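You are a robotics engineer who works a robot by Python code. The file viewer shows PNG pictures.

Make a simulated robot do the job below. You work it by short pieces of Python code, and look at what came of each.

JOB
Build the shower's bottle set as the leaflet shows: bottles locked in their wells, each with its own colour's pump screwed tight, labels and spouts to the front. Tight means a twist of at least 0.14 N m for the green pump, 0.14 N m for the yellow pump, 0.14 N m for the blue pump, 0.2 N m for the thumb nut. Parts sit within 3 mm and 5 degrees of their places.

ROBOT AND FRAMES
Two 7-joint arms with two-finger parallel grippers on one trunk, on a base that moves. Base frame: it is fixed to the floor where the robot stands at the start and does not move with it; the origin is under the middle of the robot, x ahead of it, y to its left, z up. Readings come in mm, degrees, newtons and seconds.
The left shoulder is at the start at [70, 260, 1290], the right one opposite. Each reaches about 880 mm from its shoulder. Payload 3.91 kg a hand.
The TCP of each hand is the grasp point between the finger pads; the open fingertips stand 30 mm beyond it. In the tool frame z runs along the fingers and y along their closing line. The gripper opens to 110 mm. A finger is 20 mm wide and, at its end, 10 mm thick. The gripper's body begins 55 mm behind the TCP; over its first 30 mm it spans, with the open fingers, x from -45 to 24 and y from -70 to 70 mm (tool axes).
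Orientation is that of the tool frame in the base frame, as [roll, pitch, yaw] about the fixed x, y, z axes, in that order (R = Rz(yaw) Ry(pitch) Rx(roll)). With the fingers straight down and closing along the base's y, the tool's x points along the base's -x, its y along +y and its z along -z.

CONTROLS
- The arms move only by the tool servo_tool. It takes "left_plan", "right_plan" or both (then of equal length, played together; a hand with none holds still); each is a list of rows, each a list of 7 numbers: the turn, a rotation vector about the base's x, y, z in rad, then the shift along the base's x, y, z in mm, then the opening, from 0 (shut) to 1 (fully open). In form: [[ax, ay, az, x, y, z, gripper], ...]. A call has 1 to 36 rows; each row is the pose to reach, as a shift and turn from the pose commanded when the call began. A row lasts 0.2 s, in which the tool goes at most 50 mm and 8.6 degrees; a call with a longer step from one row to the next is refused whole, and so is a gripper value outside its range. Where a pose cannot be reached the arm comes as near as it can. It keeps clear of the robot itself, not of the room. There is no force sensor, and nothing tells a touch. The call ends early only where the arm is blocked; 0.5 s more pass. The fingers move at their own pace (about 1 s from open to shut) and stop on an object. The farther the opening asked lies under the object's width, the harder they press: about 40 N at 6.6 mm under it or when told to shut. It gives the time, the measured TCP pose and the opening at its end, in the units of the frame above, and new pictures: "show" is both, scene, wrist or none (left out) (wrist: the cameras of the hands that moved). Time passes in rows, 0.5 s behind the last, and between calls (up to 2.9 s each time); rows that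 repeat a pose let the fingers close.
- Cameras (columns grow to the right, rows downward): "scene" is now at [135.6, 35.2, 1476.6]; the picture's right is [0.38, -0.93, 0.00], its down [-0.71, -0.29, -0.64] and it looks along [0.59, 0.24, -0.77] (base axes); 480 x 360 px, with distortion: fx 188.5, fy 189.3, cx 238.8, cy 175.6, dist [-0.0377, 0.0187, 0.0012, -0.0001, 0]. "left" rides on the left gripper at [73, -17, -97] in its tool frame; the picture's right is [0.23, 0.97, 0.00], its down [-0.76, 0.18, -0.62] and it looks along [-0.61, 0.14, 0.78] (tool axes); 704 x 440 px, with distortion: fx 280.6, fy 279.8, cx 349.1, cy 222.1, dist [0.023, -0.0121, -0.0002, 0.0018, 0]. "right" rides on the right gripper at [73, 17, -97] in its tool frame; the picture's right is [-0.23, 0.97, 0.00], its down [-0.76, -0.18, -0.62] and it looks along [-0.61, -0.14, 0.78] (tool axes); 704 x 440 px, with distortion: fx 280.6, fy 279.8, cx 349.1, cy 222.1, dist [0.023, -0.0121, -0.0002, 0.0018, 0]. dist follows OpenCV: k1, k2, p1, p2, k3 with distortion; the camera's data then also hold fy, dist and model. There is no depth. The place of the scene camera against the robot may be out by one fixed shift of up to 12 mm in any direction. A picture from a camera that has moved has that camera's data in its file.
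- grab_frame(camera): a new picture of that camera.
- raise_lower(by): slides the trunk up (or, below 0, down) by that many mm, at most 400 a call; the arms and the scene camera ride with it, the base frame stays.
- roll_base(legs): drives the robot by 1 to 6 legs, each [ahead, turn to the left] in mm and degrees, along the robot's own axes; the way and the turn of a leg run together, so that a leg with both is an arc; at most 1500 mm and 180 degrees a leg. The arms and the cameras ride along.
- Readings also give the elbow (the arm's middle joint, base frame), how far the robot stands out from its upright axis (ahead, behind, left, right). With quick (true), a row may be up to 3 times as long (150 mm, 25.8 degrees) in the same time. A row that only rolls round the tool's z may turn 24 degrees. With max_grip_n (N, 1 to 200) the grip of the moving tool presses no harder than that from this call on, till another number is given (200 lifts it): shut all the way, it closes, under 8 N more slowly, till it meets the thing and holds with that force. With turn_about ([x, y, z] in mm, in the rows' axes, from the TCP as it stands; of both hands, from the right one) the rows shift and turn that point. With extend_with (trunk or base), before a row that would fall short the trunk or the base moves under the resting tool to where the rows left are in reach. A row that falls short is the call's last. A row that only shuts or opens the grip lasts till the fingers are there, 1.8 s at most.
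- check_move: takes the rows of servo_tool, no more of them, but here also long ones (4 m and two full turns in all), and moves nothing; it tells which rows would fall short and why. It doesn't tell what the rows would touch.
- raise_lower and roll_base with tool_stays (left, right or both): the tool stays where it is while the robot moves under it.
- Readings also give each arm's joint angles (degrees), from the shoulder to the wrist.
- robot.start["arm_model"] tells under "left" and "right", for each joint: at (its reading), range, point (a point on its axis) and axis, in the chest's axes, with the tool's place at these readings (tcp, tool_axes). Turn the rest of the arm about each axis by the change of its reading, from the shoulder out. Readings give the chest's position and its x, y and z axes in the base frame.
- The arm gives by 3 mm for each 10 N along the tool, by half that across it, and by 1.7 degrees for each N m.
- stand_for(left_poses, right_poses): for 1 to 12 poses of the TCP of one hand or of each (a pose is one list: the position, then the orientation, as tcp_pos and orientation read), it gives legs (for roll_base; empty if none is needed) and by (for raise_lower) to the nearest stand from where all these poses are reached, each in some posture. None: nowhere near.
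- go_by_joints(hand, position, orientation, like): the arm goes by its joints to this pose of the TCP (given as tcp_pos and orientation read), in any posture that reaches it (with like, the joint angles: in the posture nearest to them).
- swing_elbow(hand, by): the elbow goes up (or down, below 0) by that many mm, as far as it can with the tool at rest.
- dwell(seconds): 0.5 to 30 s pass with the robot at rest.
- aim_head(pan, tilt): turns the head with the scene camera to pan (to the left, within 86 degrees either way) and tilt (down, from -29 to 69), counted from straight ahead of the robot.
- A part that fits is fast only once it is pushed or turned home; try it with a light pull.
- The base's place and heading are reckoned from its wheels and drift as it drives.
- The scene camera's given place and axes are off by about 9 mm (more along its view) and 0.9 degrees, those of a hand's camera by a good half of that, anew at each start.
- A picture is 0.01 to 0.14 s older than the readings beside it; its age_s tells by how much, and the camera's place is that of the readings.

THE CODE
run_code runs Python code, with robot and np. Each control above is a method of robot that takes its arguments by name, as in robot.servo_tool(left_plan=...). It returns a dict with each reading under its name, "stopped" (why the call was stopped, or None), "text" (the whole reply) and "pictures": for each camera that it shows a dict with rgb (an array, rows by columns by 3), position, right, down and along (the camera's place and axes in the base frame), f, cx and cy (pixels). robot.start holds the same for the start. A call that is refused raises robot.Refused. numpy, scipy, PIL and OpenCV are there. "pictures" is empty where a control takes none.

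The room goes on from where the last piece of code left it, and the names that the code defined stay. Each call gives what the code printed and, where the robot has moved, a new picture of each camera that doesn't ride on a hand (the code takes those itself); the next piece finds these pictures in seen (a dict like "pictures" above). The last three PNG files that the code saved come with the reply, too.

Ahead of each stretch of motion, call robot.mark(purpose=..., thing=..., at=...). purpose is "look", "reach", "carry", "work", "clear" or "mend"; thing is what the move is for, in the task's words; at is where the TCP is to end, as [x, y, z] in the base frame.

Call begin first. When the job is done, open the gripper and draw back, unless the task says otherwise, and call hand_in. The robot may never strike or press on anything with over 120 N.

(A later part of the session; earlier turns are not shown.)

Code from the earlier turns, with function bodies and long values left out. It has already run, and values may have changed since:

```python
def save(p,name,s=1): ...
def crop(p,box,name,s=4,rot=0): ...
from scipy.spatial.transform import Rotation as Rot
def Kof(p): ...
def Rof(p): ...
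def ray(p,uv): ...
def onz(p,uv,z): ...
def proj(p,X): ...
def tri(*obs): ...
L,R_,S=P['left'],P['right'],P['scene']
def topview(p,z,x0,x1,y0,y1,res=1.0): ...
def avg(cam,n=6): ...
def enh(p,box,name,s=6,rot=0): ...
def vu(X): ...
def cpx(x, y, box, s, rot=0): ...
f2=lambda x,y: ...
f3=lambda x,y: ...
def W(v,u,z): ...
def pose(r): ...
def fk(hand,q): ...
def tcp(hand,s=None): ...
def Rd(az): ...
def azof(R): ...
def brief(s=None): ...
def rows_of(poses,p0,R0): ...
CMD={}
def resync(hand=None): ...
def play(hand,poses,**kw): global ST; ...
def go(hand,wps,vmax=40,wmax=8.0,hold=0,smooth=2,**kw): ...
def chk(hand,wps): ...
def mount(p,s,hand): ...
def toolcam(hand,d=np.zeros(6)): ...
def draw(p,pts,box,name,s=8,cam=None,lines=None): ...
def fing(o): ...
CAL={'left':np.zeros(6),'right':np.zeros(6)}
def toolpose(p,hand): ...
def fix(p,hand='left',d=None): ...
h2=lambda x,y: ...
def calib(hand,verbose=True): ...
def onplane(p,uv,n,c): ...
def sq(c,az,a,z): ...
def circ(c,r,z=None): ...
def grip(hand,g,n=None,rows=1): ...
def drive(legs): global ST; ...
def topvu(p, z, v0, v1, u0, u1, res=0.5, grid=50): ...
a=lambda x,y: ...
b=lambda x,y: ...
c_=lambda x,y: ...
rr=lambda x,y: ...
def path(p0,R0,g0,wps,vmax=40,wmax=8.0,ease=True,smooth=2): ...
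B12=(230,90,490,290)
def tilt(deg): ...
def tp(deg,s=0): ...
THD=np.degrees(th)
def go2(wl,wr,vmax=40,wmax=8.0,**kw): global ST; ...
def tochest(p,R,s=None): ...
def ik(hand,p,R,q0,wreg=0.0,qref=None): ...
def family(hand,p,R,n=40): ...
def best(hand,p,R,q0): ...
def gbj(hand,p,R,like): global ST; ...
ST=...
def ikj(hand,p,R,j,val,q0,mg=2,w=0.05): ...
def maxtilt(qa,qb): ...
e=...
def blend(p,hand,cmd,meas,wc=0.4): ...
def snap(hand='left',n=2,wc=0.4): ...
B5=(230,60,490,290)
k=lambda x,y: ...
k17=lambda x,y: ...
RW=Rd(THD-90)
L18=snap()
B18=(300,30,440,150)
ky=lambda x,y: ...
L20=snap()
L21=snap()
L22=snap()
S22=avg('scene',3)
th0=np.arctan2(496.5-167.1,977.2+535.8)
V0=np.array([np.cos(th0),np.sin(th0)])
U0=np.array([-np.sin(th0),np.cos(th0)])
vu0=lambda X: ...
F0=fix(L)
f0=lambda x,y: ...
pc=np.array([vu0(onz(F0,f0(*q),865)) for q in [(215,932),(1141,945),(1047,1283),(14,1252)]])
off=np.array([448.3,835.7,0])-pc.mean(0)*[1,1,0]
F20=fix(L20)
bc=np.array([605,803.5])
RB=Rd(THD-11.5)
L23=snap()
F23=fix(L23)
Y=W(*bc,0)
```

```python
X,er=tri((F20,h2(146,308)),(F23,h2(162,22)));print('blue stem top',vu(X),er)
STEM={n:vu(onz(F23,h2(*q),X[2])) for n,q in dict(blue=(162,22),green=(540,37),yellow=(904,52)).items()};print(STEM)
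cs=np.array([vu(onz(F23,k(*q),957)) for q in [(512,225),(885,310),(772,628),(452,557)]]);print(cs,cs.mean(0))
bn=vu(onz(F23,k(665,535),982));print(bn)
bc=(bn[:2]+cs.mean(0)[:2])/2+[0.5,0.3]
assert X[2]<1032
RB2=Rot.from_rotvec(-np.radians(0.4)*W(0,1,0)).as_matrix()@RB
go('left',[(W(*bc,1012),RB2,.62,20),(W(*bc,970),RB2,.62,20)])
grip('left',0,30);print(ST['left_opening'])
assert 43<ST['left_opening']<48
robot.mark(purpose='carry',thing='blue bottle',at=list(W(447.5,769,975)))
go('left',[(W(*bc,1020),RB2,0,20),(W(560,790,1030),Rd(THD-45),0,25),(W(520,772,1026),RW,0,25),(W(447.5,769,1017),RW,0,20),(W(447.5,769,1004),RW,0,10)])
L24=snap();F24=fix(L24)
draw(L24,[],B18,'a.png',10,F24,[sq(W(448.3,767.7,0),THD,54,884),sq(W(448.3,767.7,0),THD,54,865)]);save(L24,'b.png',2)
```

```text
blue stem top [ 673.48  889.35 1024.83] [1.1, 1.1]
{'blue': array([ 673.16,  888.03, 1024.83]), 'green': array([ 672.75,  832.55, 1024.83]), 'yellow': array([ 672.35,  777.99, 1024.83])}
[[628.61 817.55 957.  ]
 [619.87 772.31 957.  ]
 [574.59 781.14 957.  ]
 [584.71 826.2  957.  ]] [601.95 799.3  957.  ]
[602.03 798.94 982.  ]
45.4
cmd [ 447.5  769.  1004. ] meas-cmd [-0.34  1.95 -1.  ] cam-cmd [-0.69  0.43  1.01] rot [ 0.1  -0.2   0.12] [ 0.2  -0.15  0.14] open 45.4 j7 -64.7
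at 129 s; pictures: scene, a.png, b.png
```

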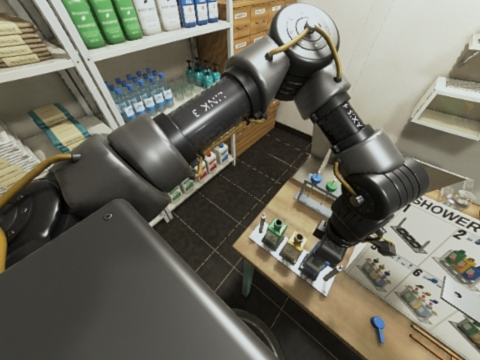

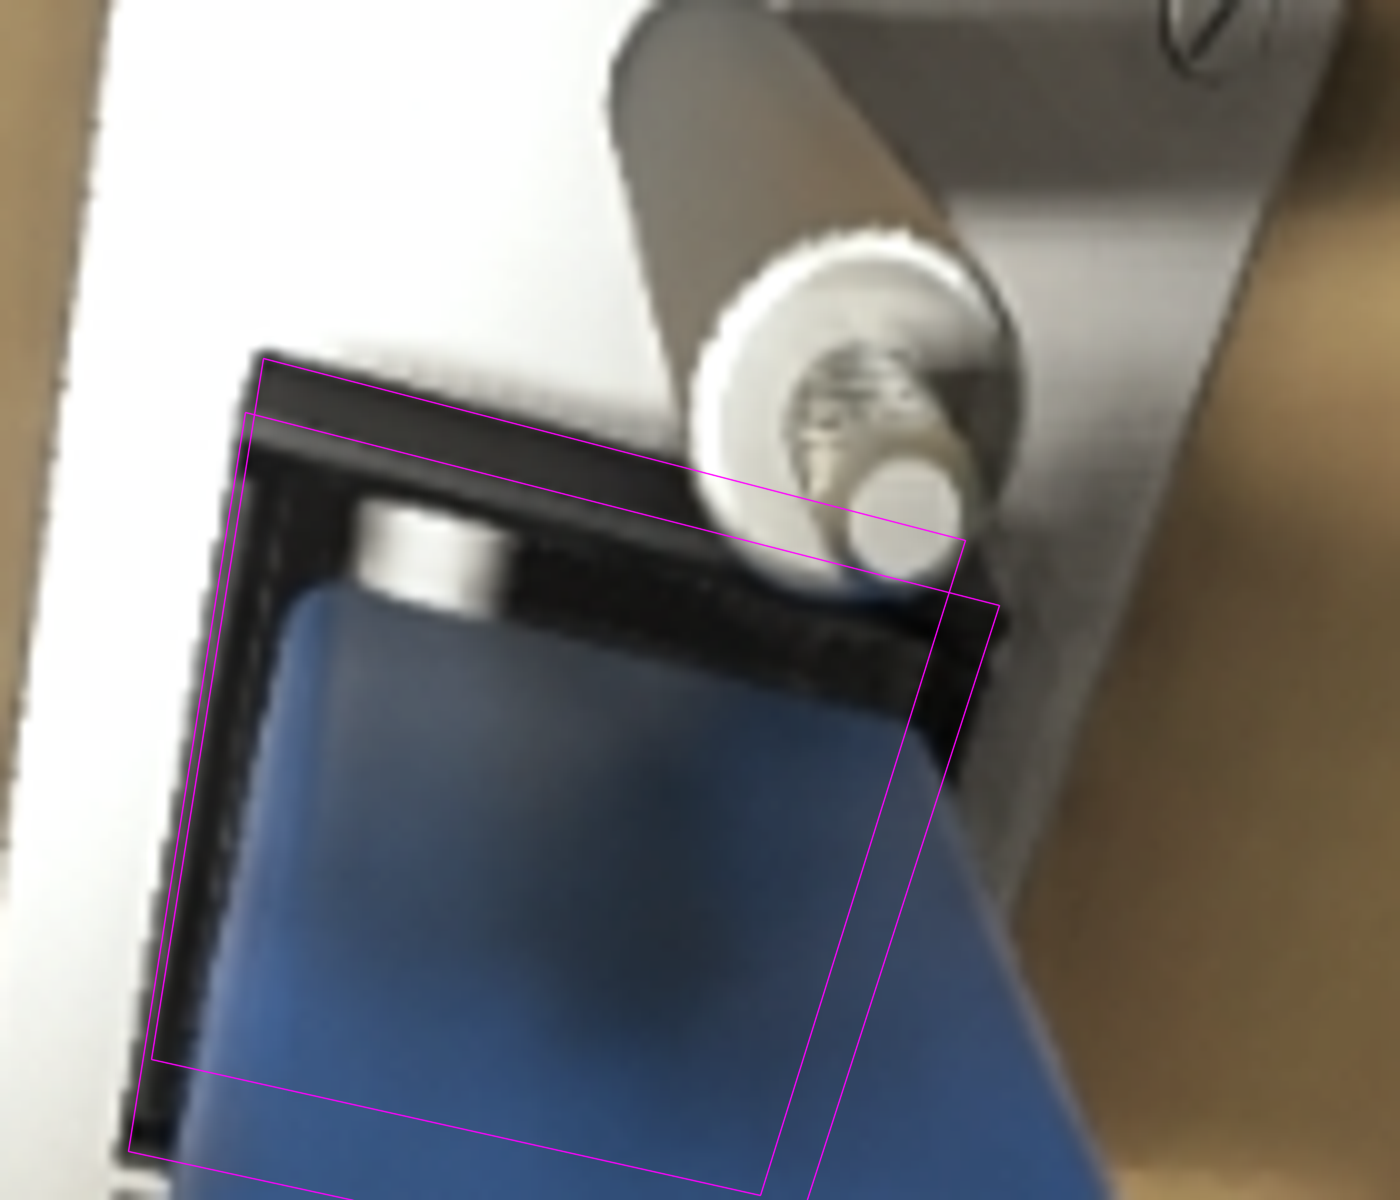

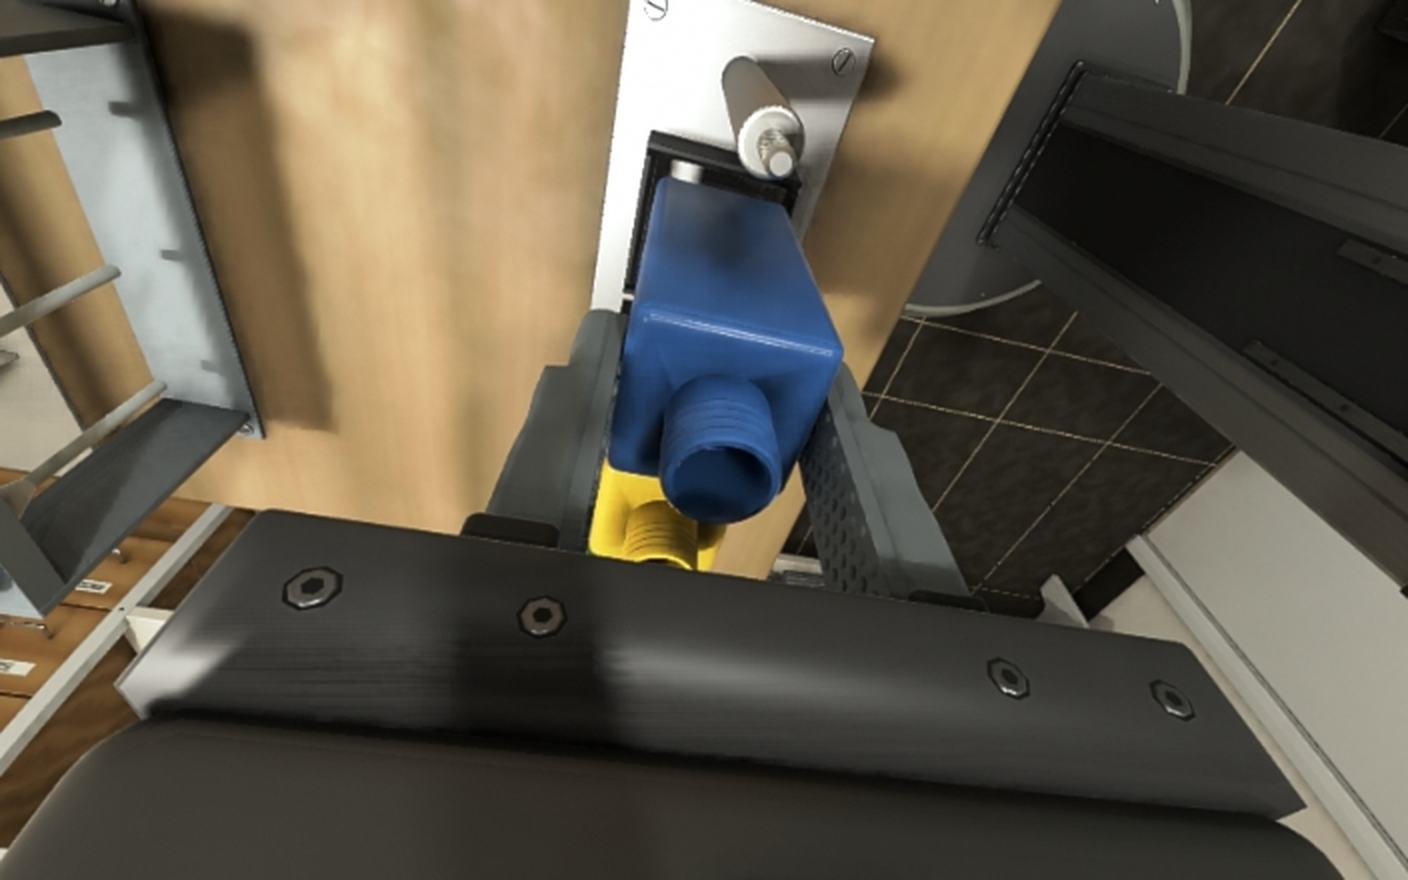

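```python
ct=toolcam('left',CAL['left']);k18=lambda x,y:cpx(x,y,B18,10)
for n,Lx,zb,eb,er_ in [('green',L18,92.8,[(340,624),(930,768)],[(240,483),(1030,680)]),('yellow',L21,93.5,[(340,627),(930,768)],[(250,485),(1040,680)]),('blue',L24,110.2,[(350,583),(880,712)],[(250,415),(680,525)])]:
    t,R=toolpose(Lx,'left')
    print(n,[onplane(ct,k18(*q),[0,0,1],zb)[0].round(1) for q in eb],[onplane(ct,k18(*q),[0,0,1],t[2]-884)[0].round(1) for q in er_])
print('stud',[vu(onz(F24,k18(905,520),z)) for z in (980,985,990)],'post top',[vu(onz(F24,k18(857,415),z)) for z in (965,970)],'foot',vu(onz(F24,h2(745,80),865)))
print('left stud',[vu(onz(F20,h2(1187,303),z)) for z in (980,985,990)],'post top',[vu(onz(F20,h2(1152,283),z)) for z in (965,970)],'foot',vu(onz(F20,h2(1003,186),865)))
```

```text
green [np.float64(24.4), np.float64(24.4)] [np.float64(28.4), np.float64(28.5)]
yellow [np.float64(24.1), np.float64(24.3)] [np.float64(28.6), np.float64(28.8)]
blue [np.float64(22.7), np.float64(22.8)] [np.float64(29.2), np.float64(29.2)]
stud [array([446.59, 719.56, 980.  ]), array([447.48, 718.66, 985.  ]), array([448.37, 717.75, 990.  ])] post top [array([447.19, 718.9 , 965.  ]), array([447.96, 718.12, 970.  ])] foot [446.85 717.93 865.  ]
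left stud [array([446.66, 956.13, 980.  ]), array([450.72, 952.97, 985.  ]), array([454.78, 949.8 , 990.  ])] post top [array([446.55, 956.8 , 965.  ]), array([450.23, 953.91, 970.  ])] foot [448.12 954.95 865.  ]
at 129 s; pictures: none, as the robot has not moved
```

```python
go('left',[(W(447.5,766.9,999),RW,0,6),(W(447.5,766.9,983),RW,0,8),(W(447.5,766.9,973),RW,0,4)])
L25=snap();crop(L25,(270,30,490,290),'a.png',5)
```

```text
cmd [447.5 766.9 973. ] meas-cmd [ 0.31 -0.49  2.3 ] cam-cmd [-1.09  2.53  3.55] rot [-0.2  -0.2   0.22] [ 0.01 -0.19  0.23] open 45.4 j7 -66.0
at 131 s; pictures: scene, a.png
```

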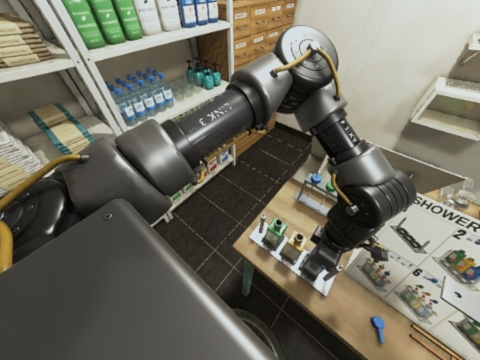

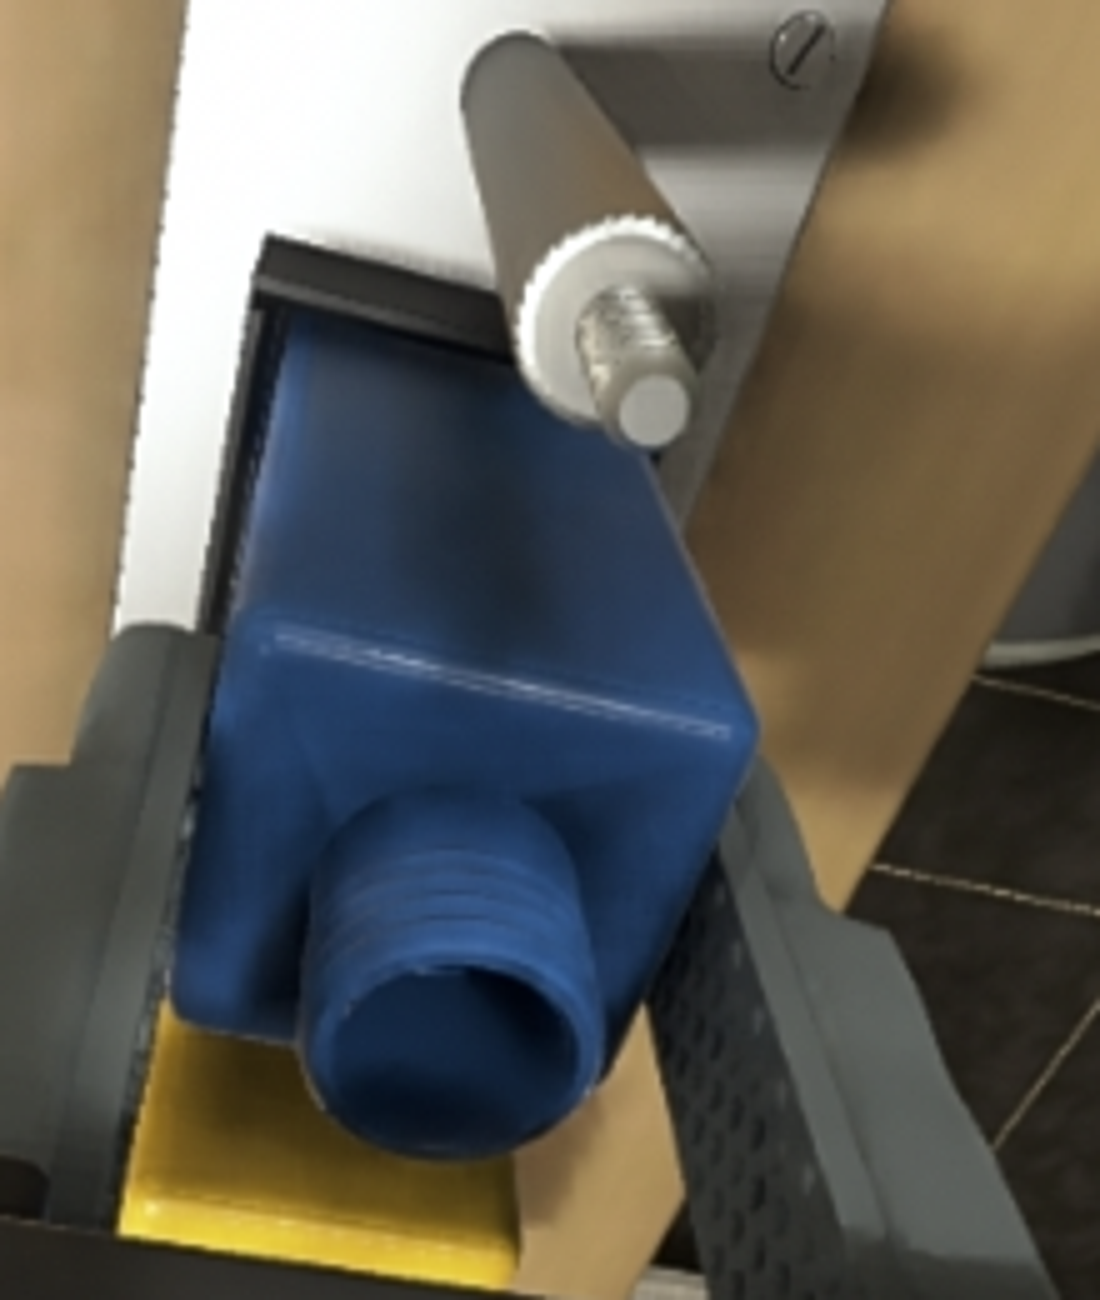

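```python
robot.mark(purpose='clear',thing='blue bottle',at=list(W(440,1010,1085)))
play('left',[(W(447.5,766.9,975),RW,.62)])
go('left',[(W(447.5,767,1040),RW,.62,30),(W(447,850,1085),Rd(THD-20),.9),(W(440,1010,1085),Rd(THD+90),.9)])
L26=snap();save(L26,'a.png',2)
RBAR=Rd(THD+89.9)
robot.mark(purpose='carry',thing='lock bar',at=list(W(447.7,741,997)))
c=chk('right',[(W(447.7,700,1065),RBAR,0),(W(447.7,741,1032),RBAR,0),(W(447.7,741,995),RBAR,0)])
```

```text
cmd [ 440. 1010. 1085.] meas-cmd [-1.   0.5  0.5] cam-cmd [-0.86  1.08  1.08] rot [-0.2  -0.1   0.22] [-0.23  0.01  0.05] open 98.8 j7 97.6
every row is in reach
at 137 s; pictures: scene, a.png
```

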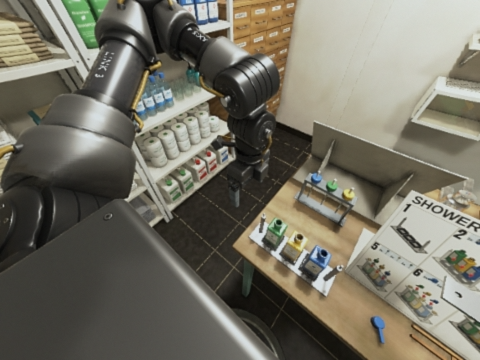

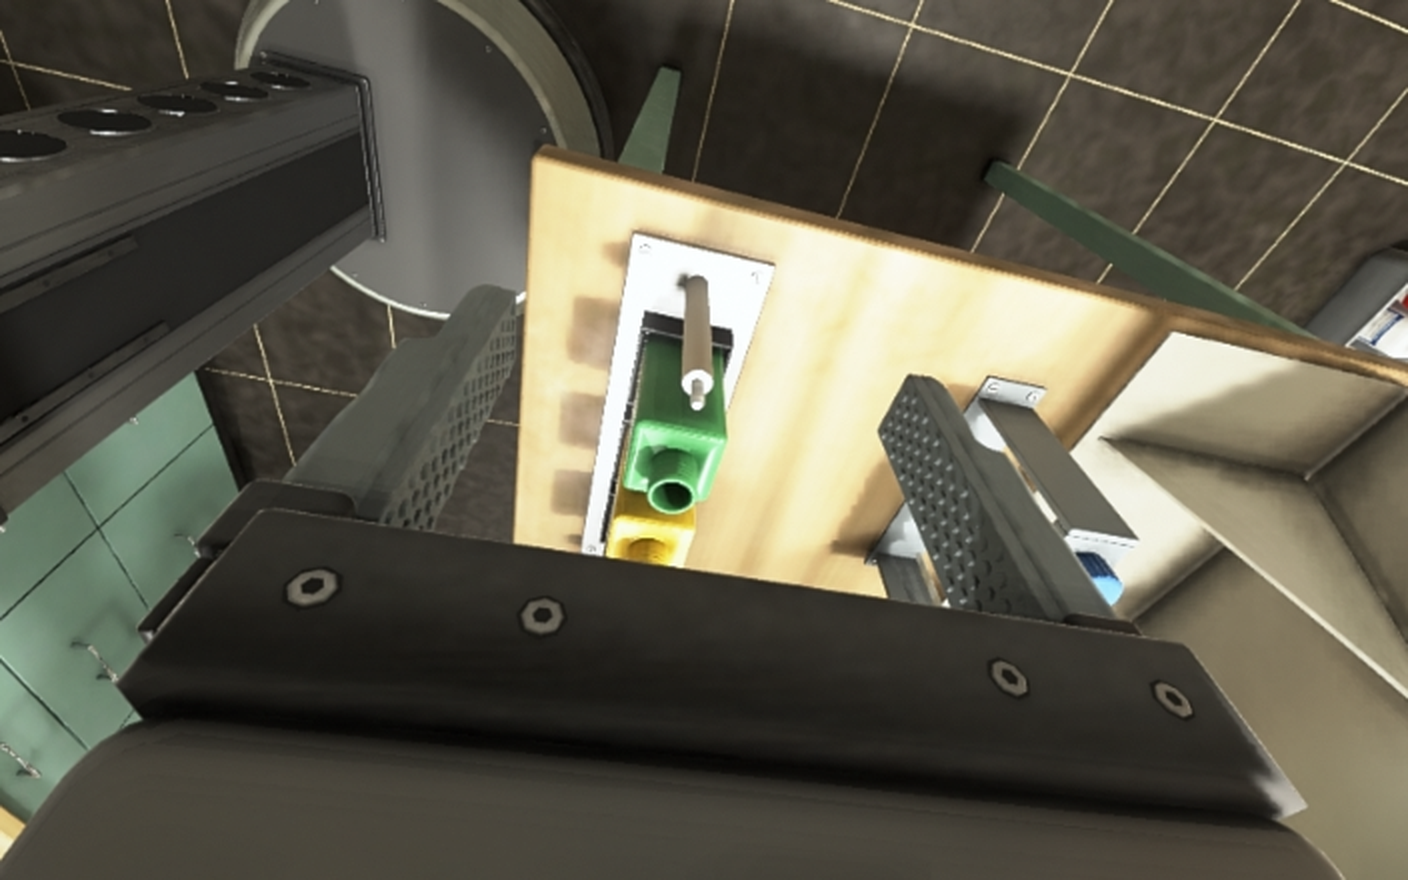

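```python
R27=snap('right');save(R27,'a.png',2)
go('right',[(W(447.7,690,1075),RBAR,0,40),(W(447.7,741,1050),RBAR,0,25),(W(447.7,741,1034),RBAR,0,12)])
R28=snap('right');L28=snap('left')
ct=toolcam('right',CAL['right'])
draw(R28,[],B12,'b.png',5,ct,[circ([-22.5,0,27],3.75),circ([27.5,0.3,27],13)])
BL=(290,150,400,290);crop(L28,BL,'c.png',9)
```

```text
cmd [ 400.  400. 1190.] meas-cmd [1.95 0.28 0.5 ] cam-cmd [ 1.86 -0.68  0.67] rot [0.11 0.09 0.02] [ 0.19  0.01 -0.01] open 39.2 j7 -101.4
cmd [ 447.7  741.  1034. ] meas-cmd [ 1.69 -0.2   0.3 ] cam-cmd [-0.16 -1.91  0.64] rot [ 0.3  -0.   -0.18] [ 0.38  0.08 -0.04] open 39.2 j7 -65.4
cmd [ 440. 1010. 1085.] meas-cmd [-0.7   0.45  0.4 ] cam-cmd [-0.54  1.04  0.9 ] rot [-0.1   0.   -0.08] [-0.24  0.02 -0.08] open 98.8 j7 97.4
at 140 s; pictures: scene, a.png, b.png, c.png
```

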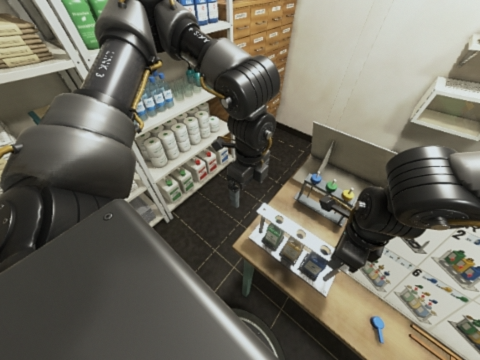

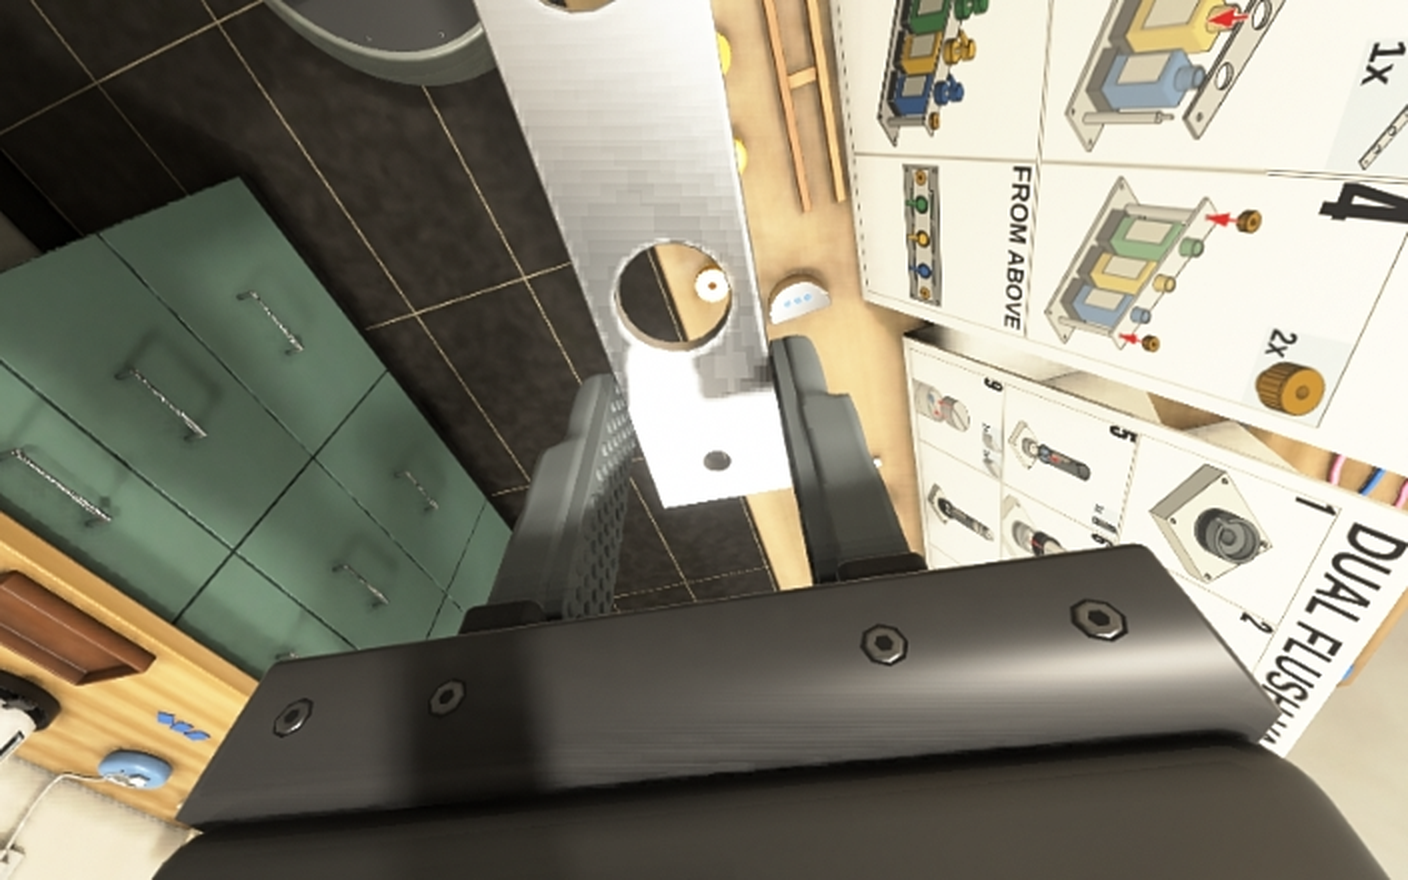

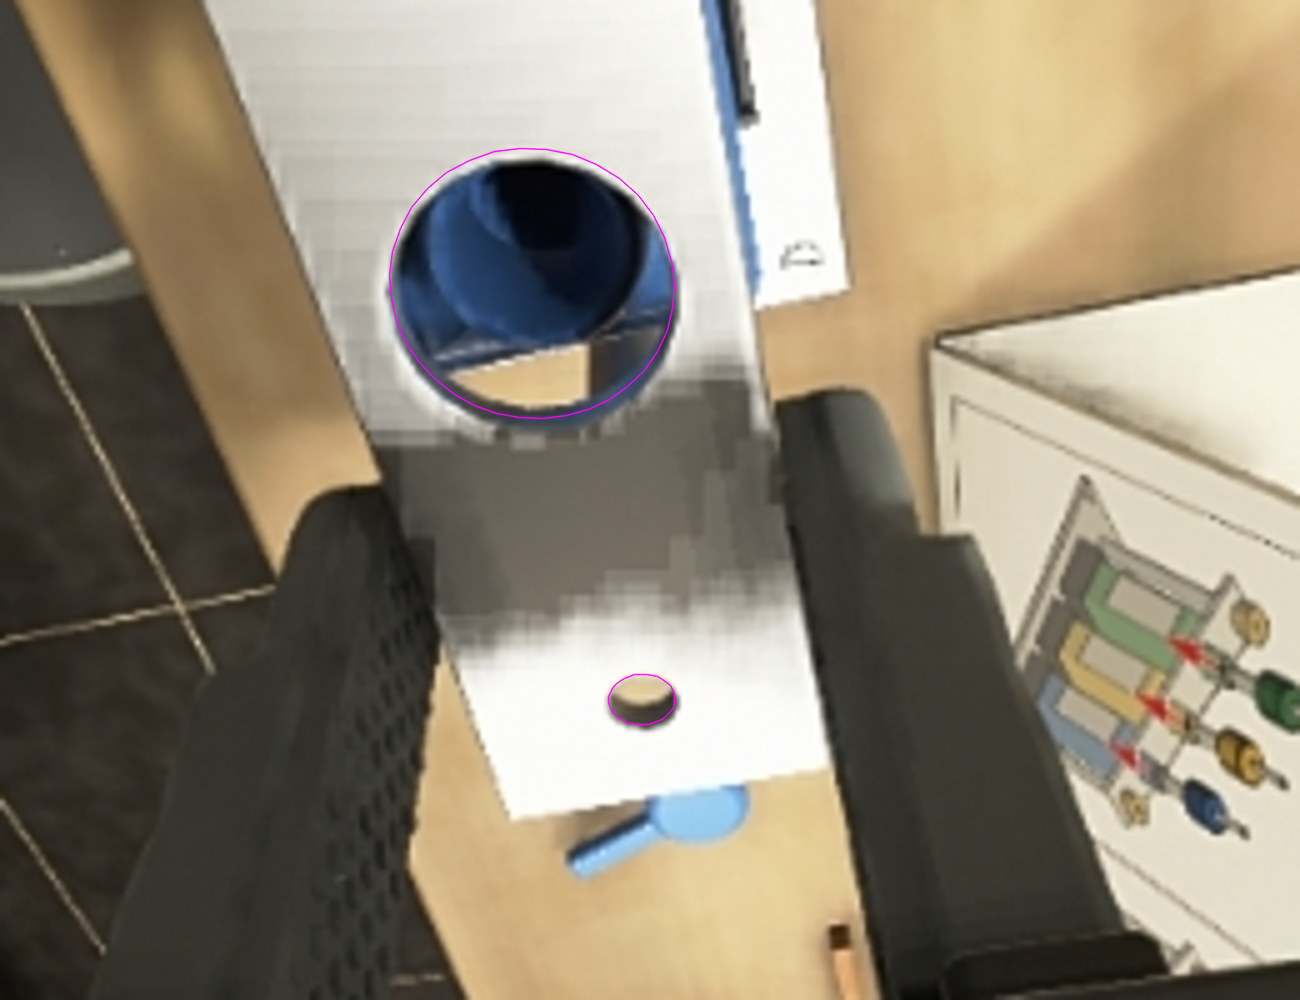

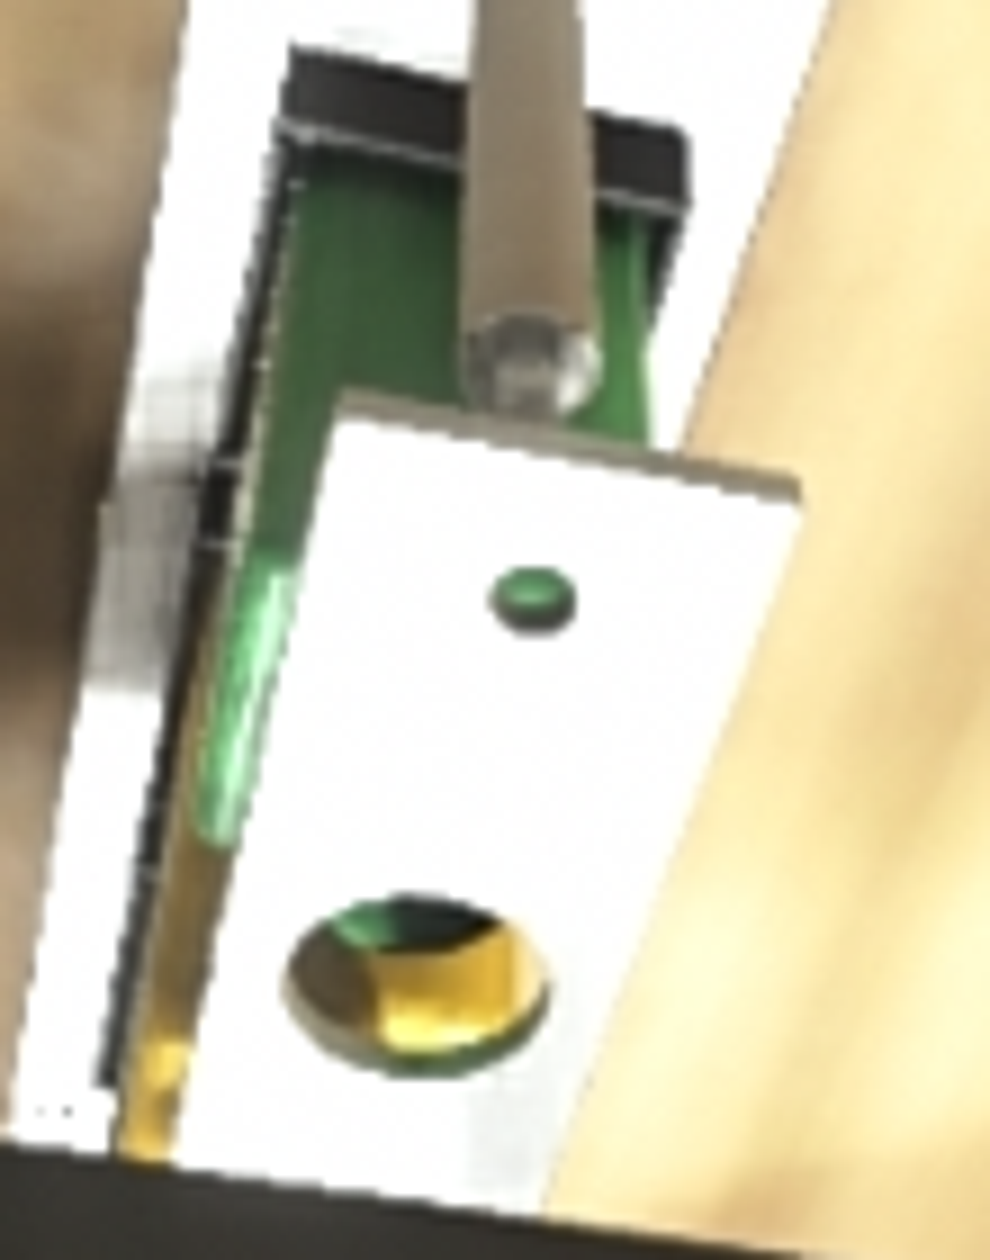

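```python
F26,F28,FR28=fix(L26),fix(L28),fix(R28,'right');kl=lambda x,y:cpx(x,y,BL,9)
for z in (1005,1008,1011):
    print(z,[vu(onz(F28,kl(*q),z))[:2] for q in [(533,600),(416,986),(335,420),(803,510)]])
print('post top',vu(onz(F28,kl(530,370),967)))
crop(L26,BL,'a.png',9)
print('R: screw',vu(onz(FR28,e(802,253),866)) if callable(e) else vu(onz(FR28,cpx(802,253,B12,5),866)),'corner',vu(onz(FR28,cpx(848,287,B12,5),865)))
print('L: screw',vu(onz(F24,h2(655,7),866)),vu(onz(F24,h2(842,62),866)),vu(onz(F24,h2(875,41),865)))
F25=fix(L25);k25=lambda x,y:cpx(x,y,(270,30,490,290),5)
print('L25 stud',[vu(onz(F25,k25(653,411),z)) for z in (983,986,989)],'post top',vu(onz(F25,k25(615,320),967)),'neck',vu(onz(F25,k25(452,1055),987.5)))
t,R=toolpose(R28,'right');print('holes',vu(t+R@[-22.7,-0.1,27]),vu(t+R@[27,0.4,27]),vu(t+R@[213,1.5,27]))
print('R neck',[vu(onz(FR28,cpx(*q,B12,5),987.5)) for q in [(430,235),(642,235),(540,343)]])
```

```text
1005 [array([449.43, 951.24]), array([448.96, 901.47]), array([429.31, 965.89]), array([469.54, 965.75])]
1008 [array([448.91, 953.5 ]), array([448.45, 904.58]), array([429.14, 967.89]), array([468.68, 967.75])]
1011 [array([448.39, 955.75]), array([447.94, 907.69]), array([428.97, 969.89]), array([467.81, 969.75])]
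post top [449.26 950.71 967.  ]
R: screw [480.26 705.79 866.  ] corner [488.17 696.38 865.  ]
L: screw [480.86 705.39 866.  ] [416.28 705.55 866.  ] [407.57 697.7  865.  ]
L25 stud [array([446.9 , 718.68, 983.  ]), array([447.62, 717.9 , 986.  ]), array([448.35, 717.12, 989.  ])] post top [447.58 717.75 967.  ] neck [446.58 767.62 987.5 ]
holes [ 447.97  717.79 1007.18] [ 448.63  767.49 1007.4 ] [ 450.32  953.48 1008.23]
R neck [array([436.84, 768.21, 987.5 ]), array([458.24, 763.21, 987.5 ]), array([444.89, 753.93, 987.5 ])]
at 140 s; pictures: a.png
```

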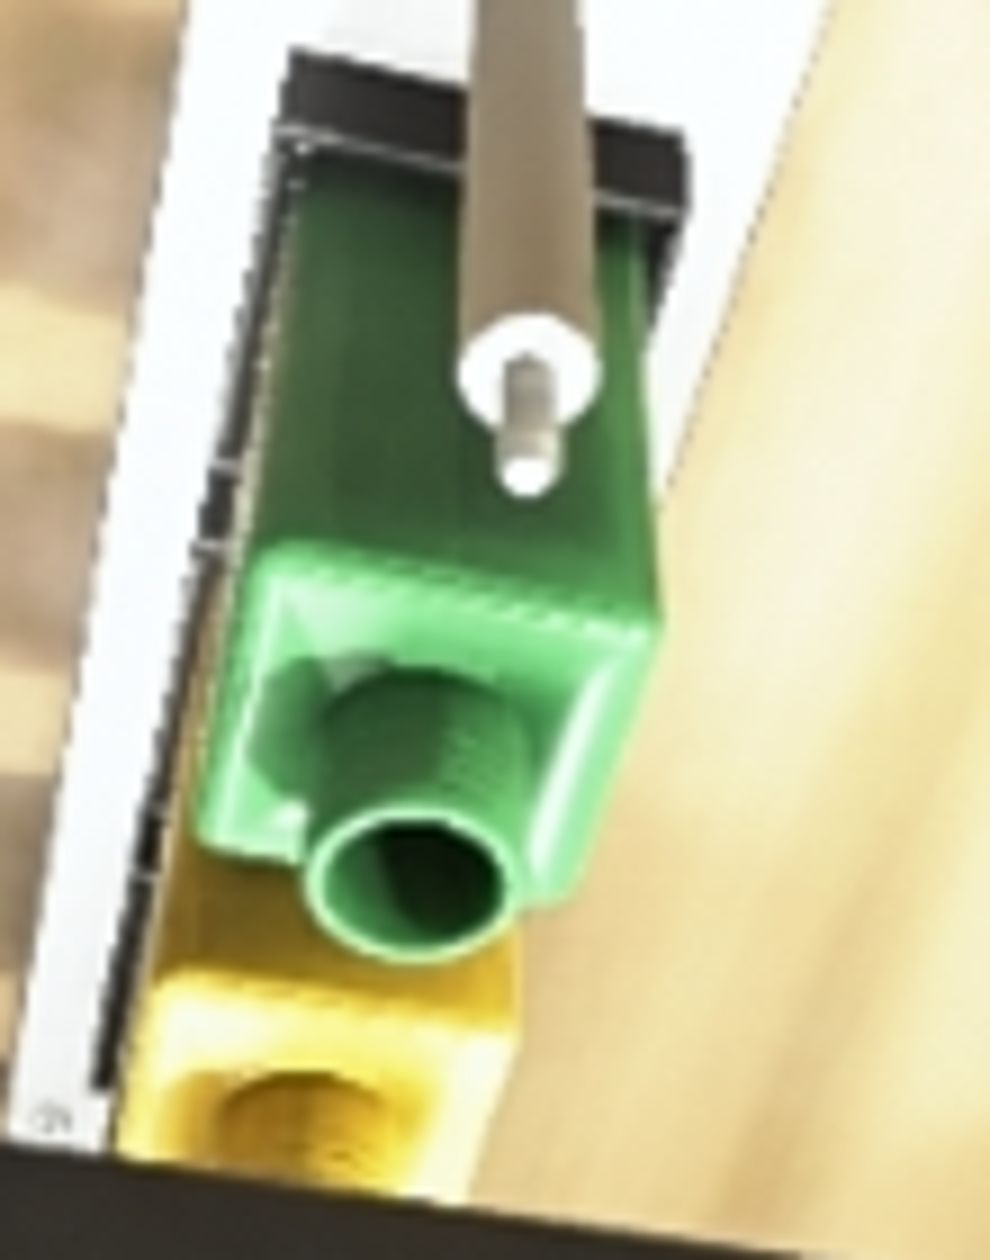

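```python
print([vu(onz(F26,kl(527,474),z)) for z in (985,988,991)],[vu(onz(F26,kl(414,884),z)) for z in (985,988,991)])
RBAR=Rot.from_rotvec(np.radians(-0.25)*W(1,0,0)).as_matrix()@Rd(THD+90.05)
go('right',[(W(446.9,741,1024),RBAR,0,6),(W(446.9,741,1010),RBAR,0,3.5)])
R29=snap('right');L29=snap('left')
crop(R29,B12,'a.png',4);crop(L29,BL,'b.png',7)
```

```text
[array([449.08, 950.53, 985.  ]), array([448.62, 952.56, 988.  ]), array([448.15, 954.59, 991.  ])] [array([449.34, 895.91, 985.  ]), array([448.87, 898.78, 988.  ]), array([448.4 , 901.66, 991.  ])]
!! None 10.518247090426454
time_s: 141.9
left_tcp_pos: [286.8, 1064.4, 1086.5]
left_orientation: [179.9, 0.1, 98.3]
left_opening: 98.8
left_joint angles: [119.3, 36.4, -117.4, 137.1, -66.8, 9.3, 97.4]
left_elbow: [227.6, 1278.4, 1436.6]
right_tcp_pos: [334.7, 798.4, 1020.5]
right_orientation: [179.7, -0.4, 98.6]
right_opening: 39.2
right_joint angles: [110.5, -1.0, -117.6, 116.5, -56.1, 6.4, -66.3]
right_elbow: [390.8, 606.9, 1411.5]
right joints allow a turn about the tool's z of: [240.0, -110.0]
trunk travel left (down, up): [-800.0, 140.0]
robot x, y, heading: [-63.0, 770.3, 7.8]
stands out: [501.0, 284.0, 540.0, 326.0]
chest position: [-64.4, 767.9, 1291.5]
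chest axes: [[0.9906, 0.1371, 0.0014], [-0.1371, 0.9906, 0.0002], [-0.0013, -0.0004, 1.0]]
head pan, tilt: [40.0, 48.1]
cmd [ 447.51  741.08 1020.5 ] meas-cmd [0. 0. 0.] cam-cmd [ 0.07  0.35 -1.08] rot [0. 0. 0.] [ 0.1   0.14 -0.02] open 39.2 j7 -66.3
cmd [ 440. 1010. 1085.] meas-cmd [-1.1   1.22  1.5 ] cam-cmd [-1.81  0.52  2.  ] rot [-0.1  -0.1  -0.08] [-0.28 -0.14 -0.05] open 98.8 j7 97.4
at 142 s; pictures: scene, a.png, b.png
```

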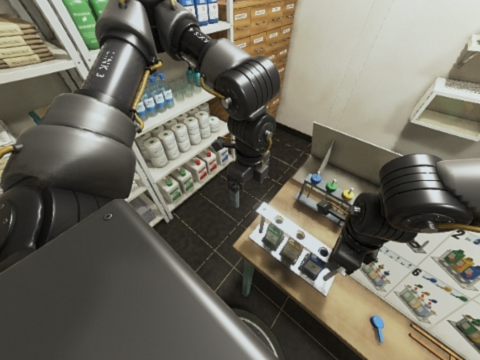

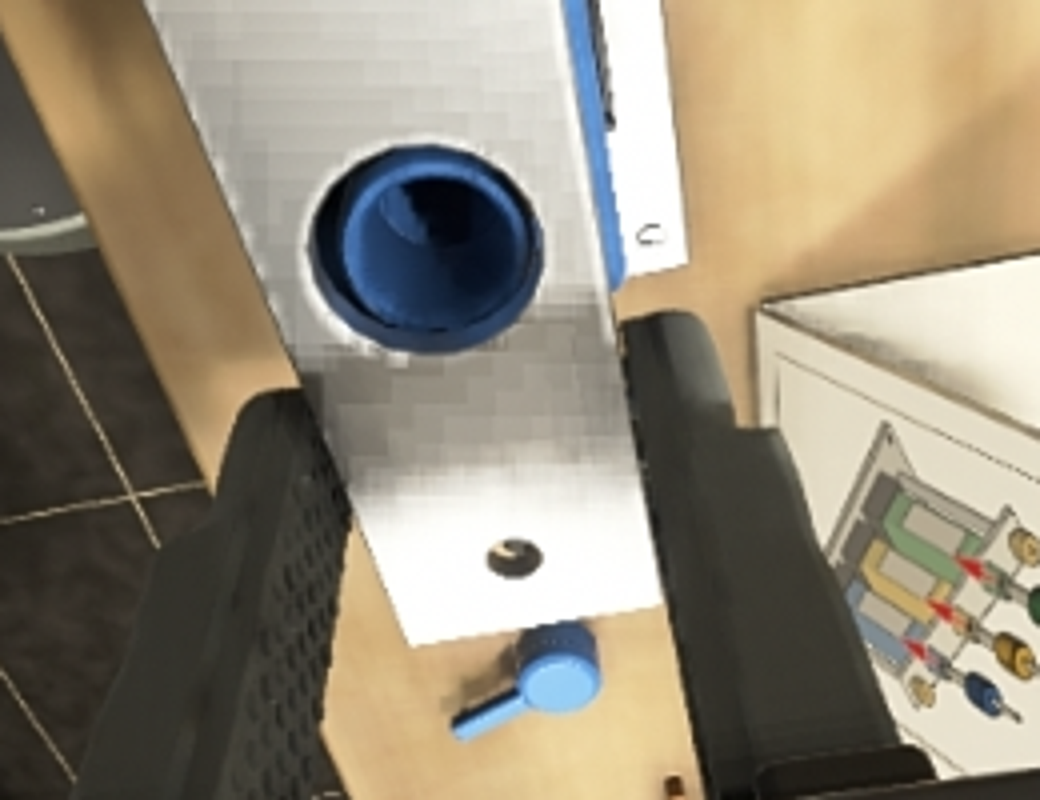

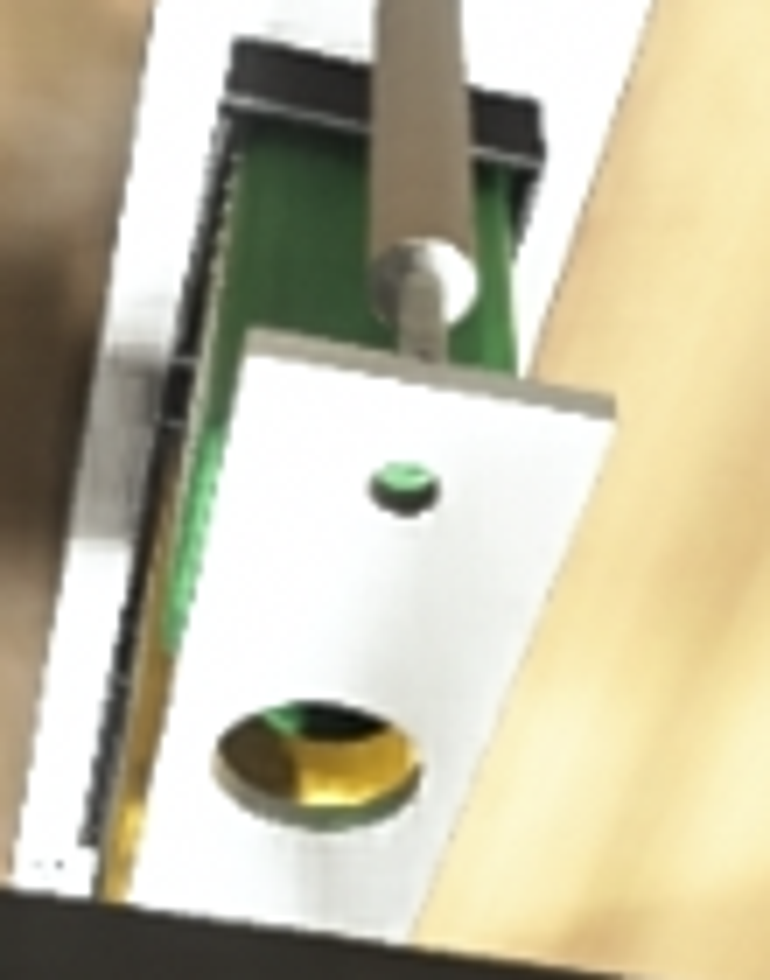

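```python
CMD['right']=(W(446.9,741,1010),RBAR)
Bz=(295,112,380,192);crop(R29,Bz,'a.png',14)
crop(R29,(335,210,385,250),'b.png',20)
S29=avg('scene',4);crop(S29,(245,190,375,305),'c.png',11)
```

```text
at 142 s; pictures: a.png, b.png, c.png
```

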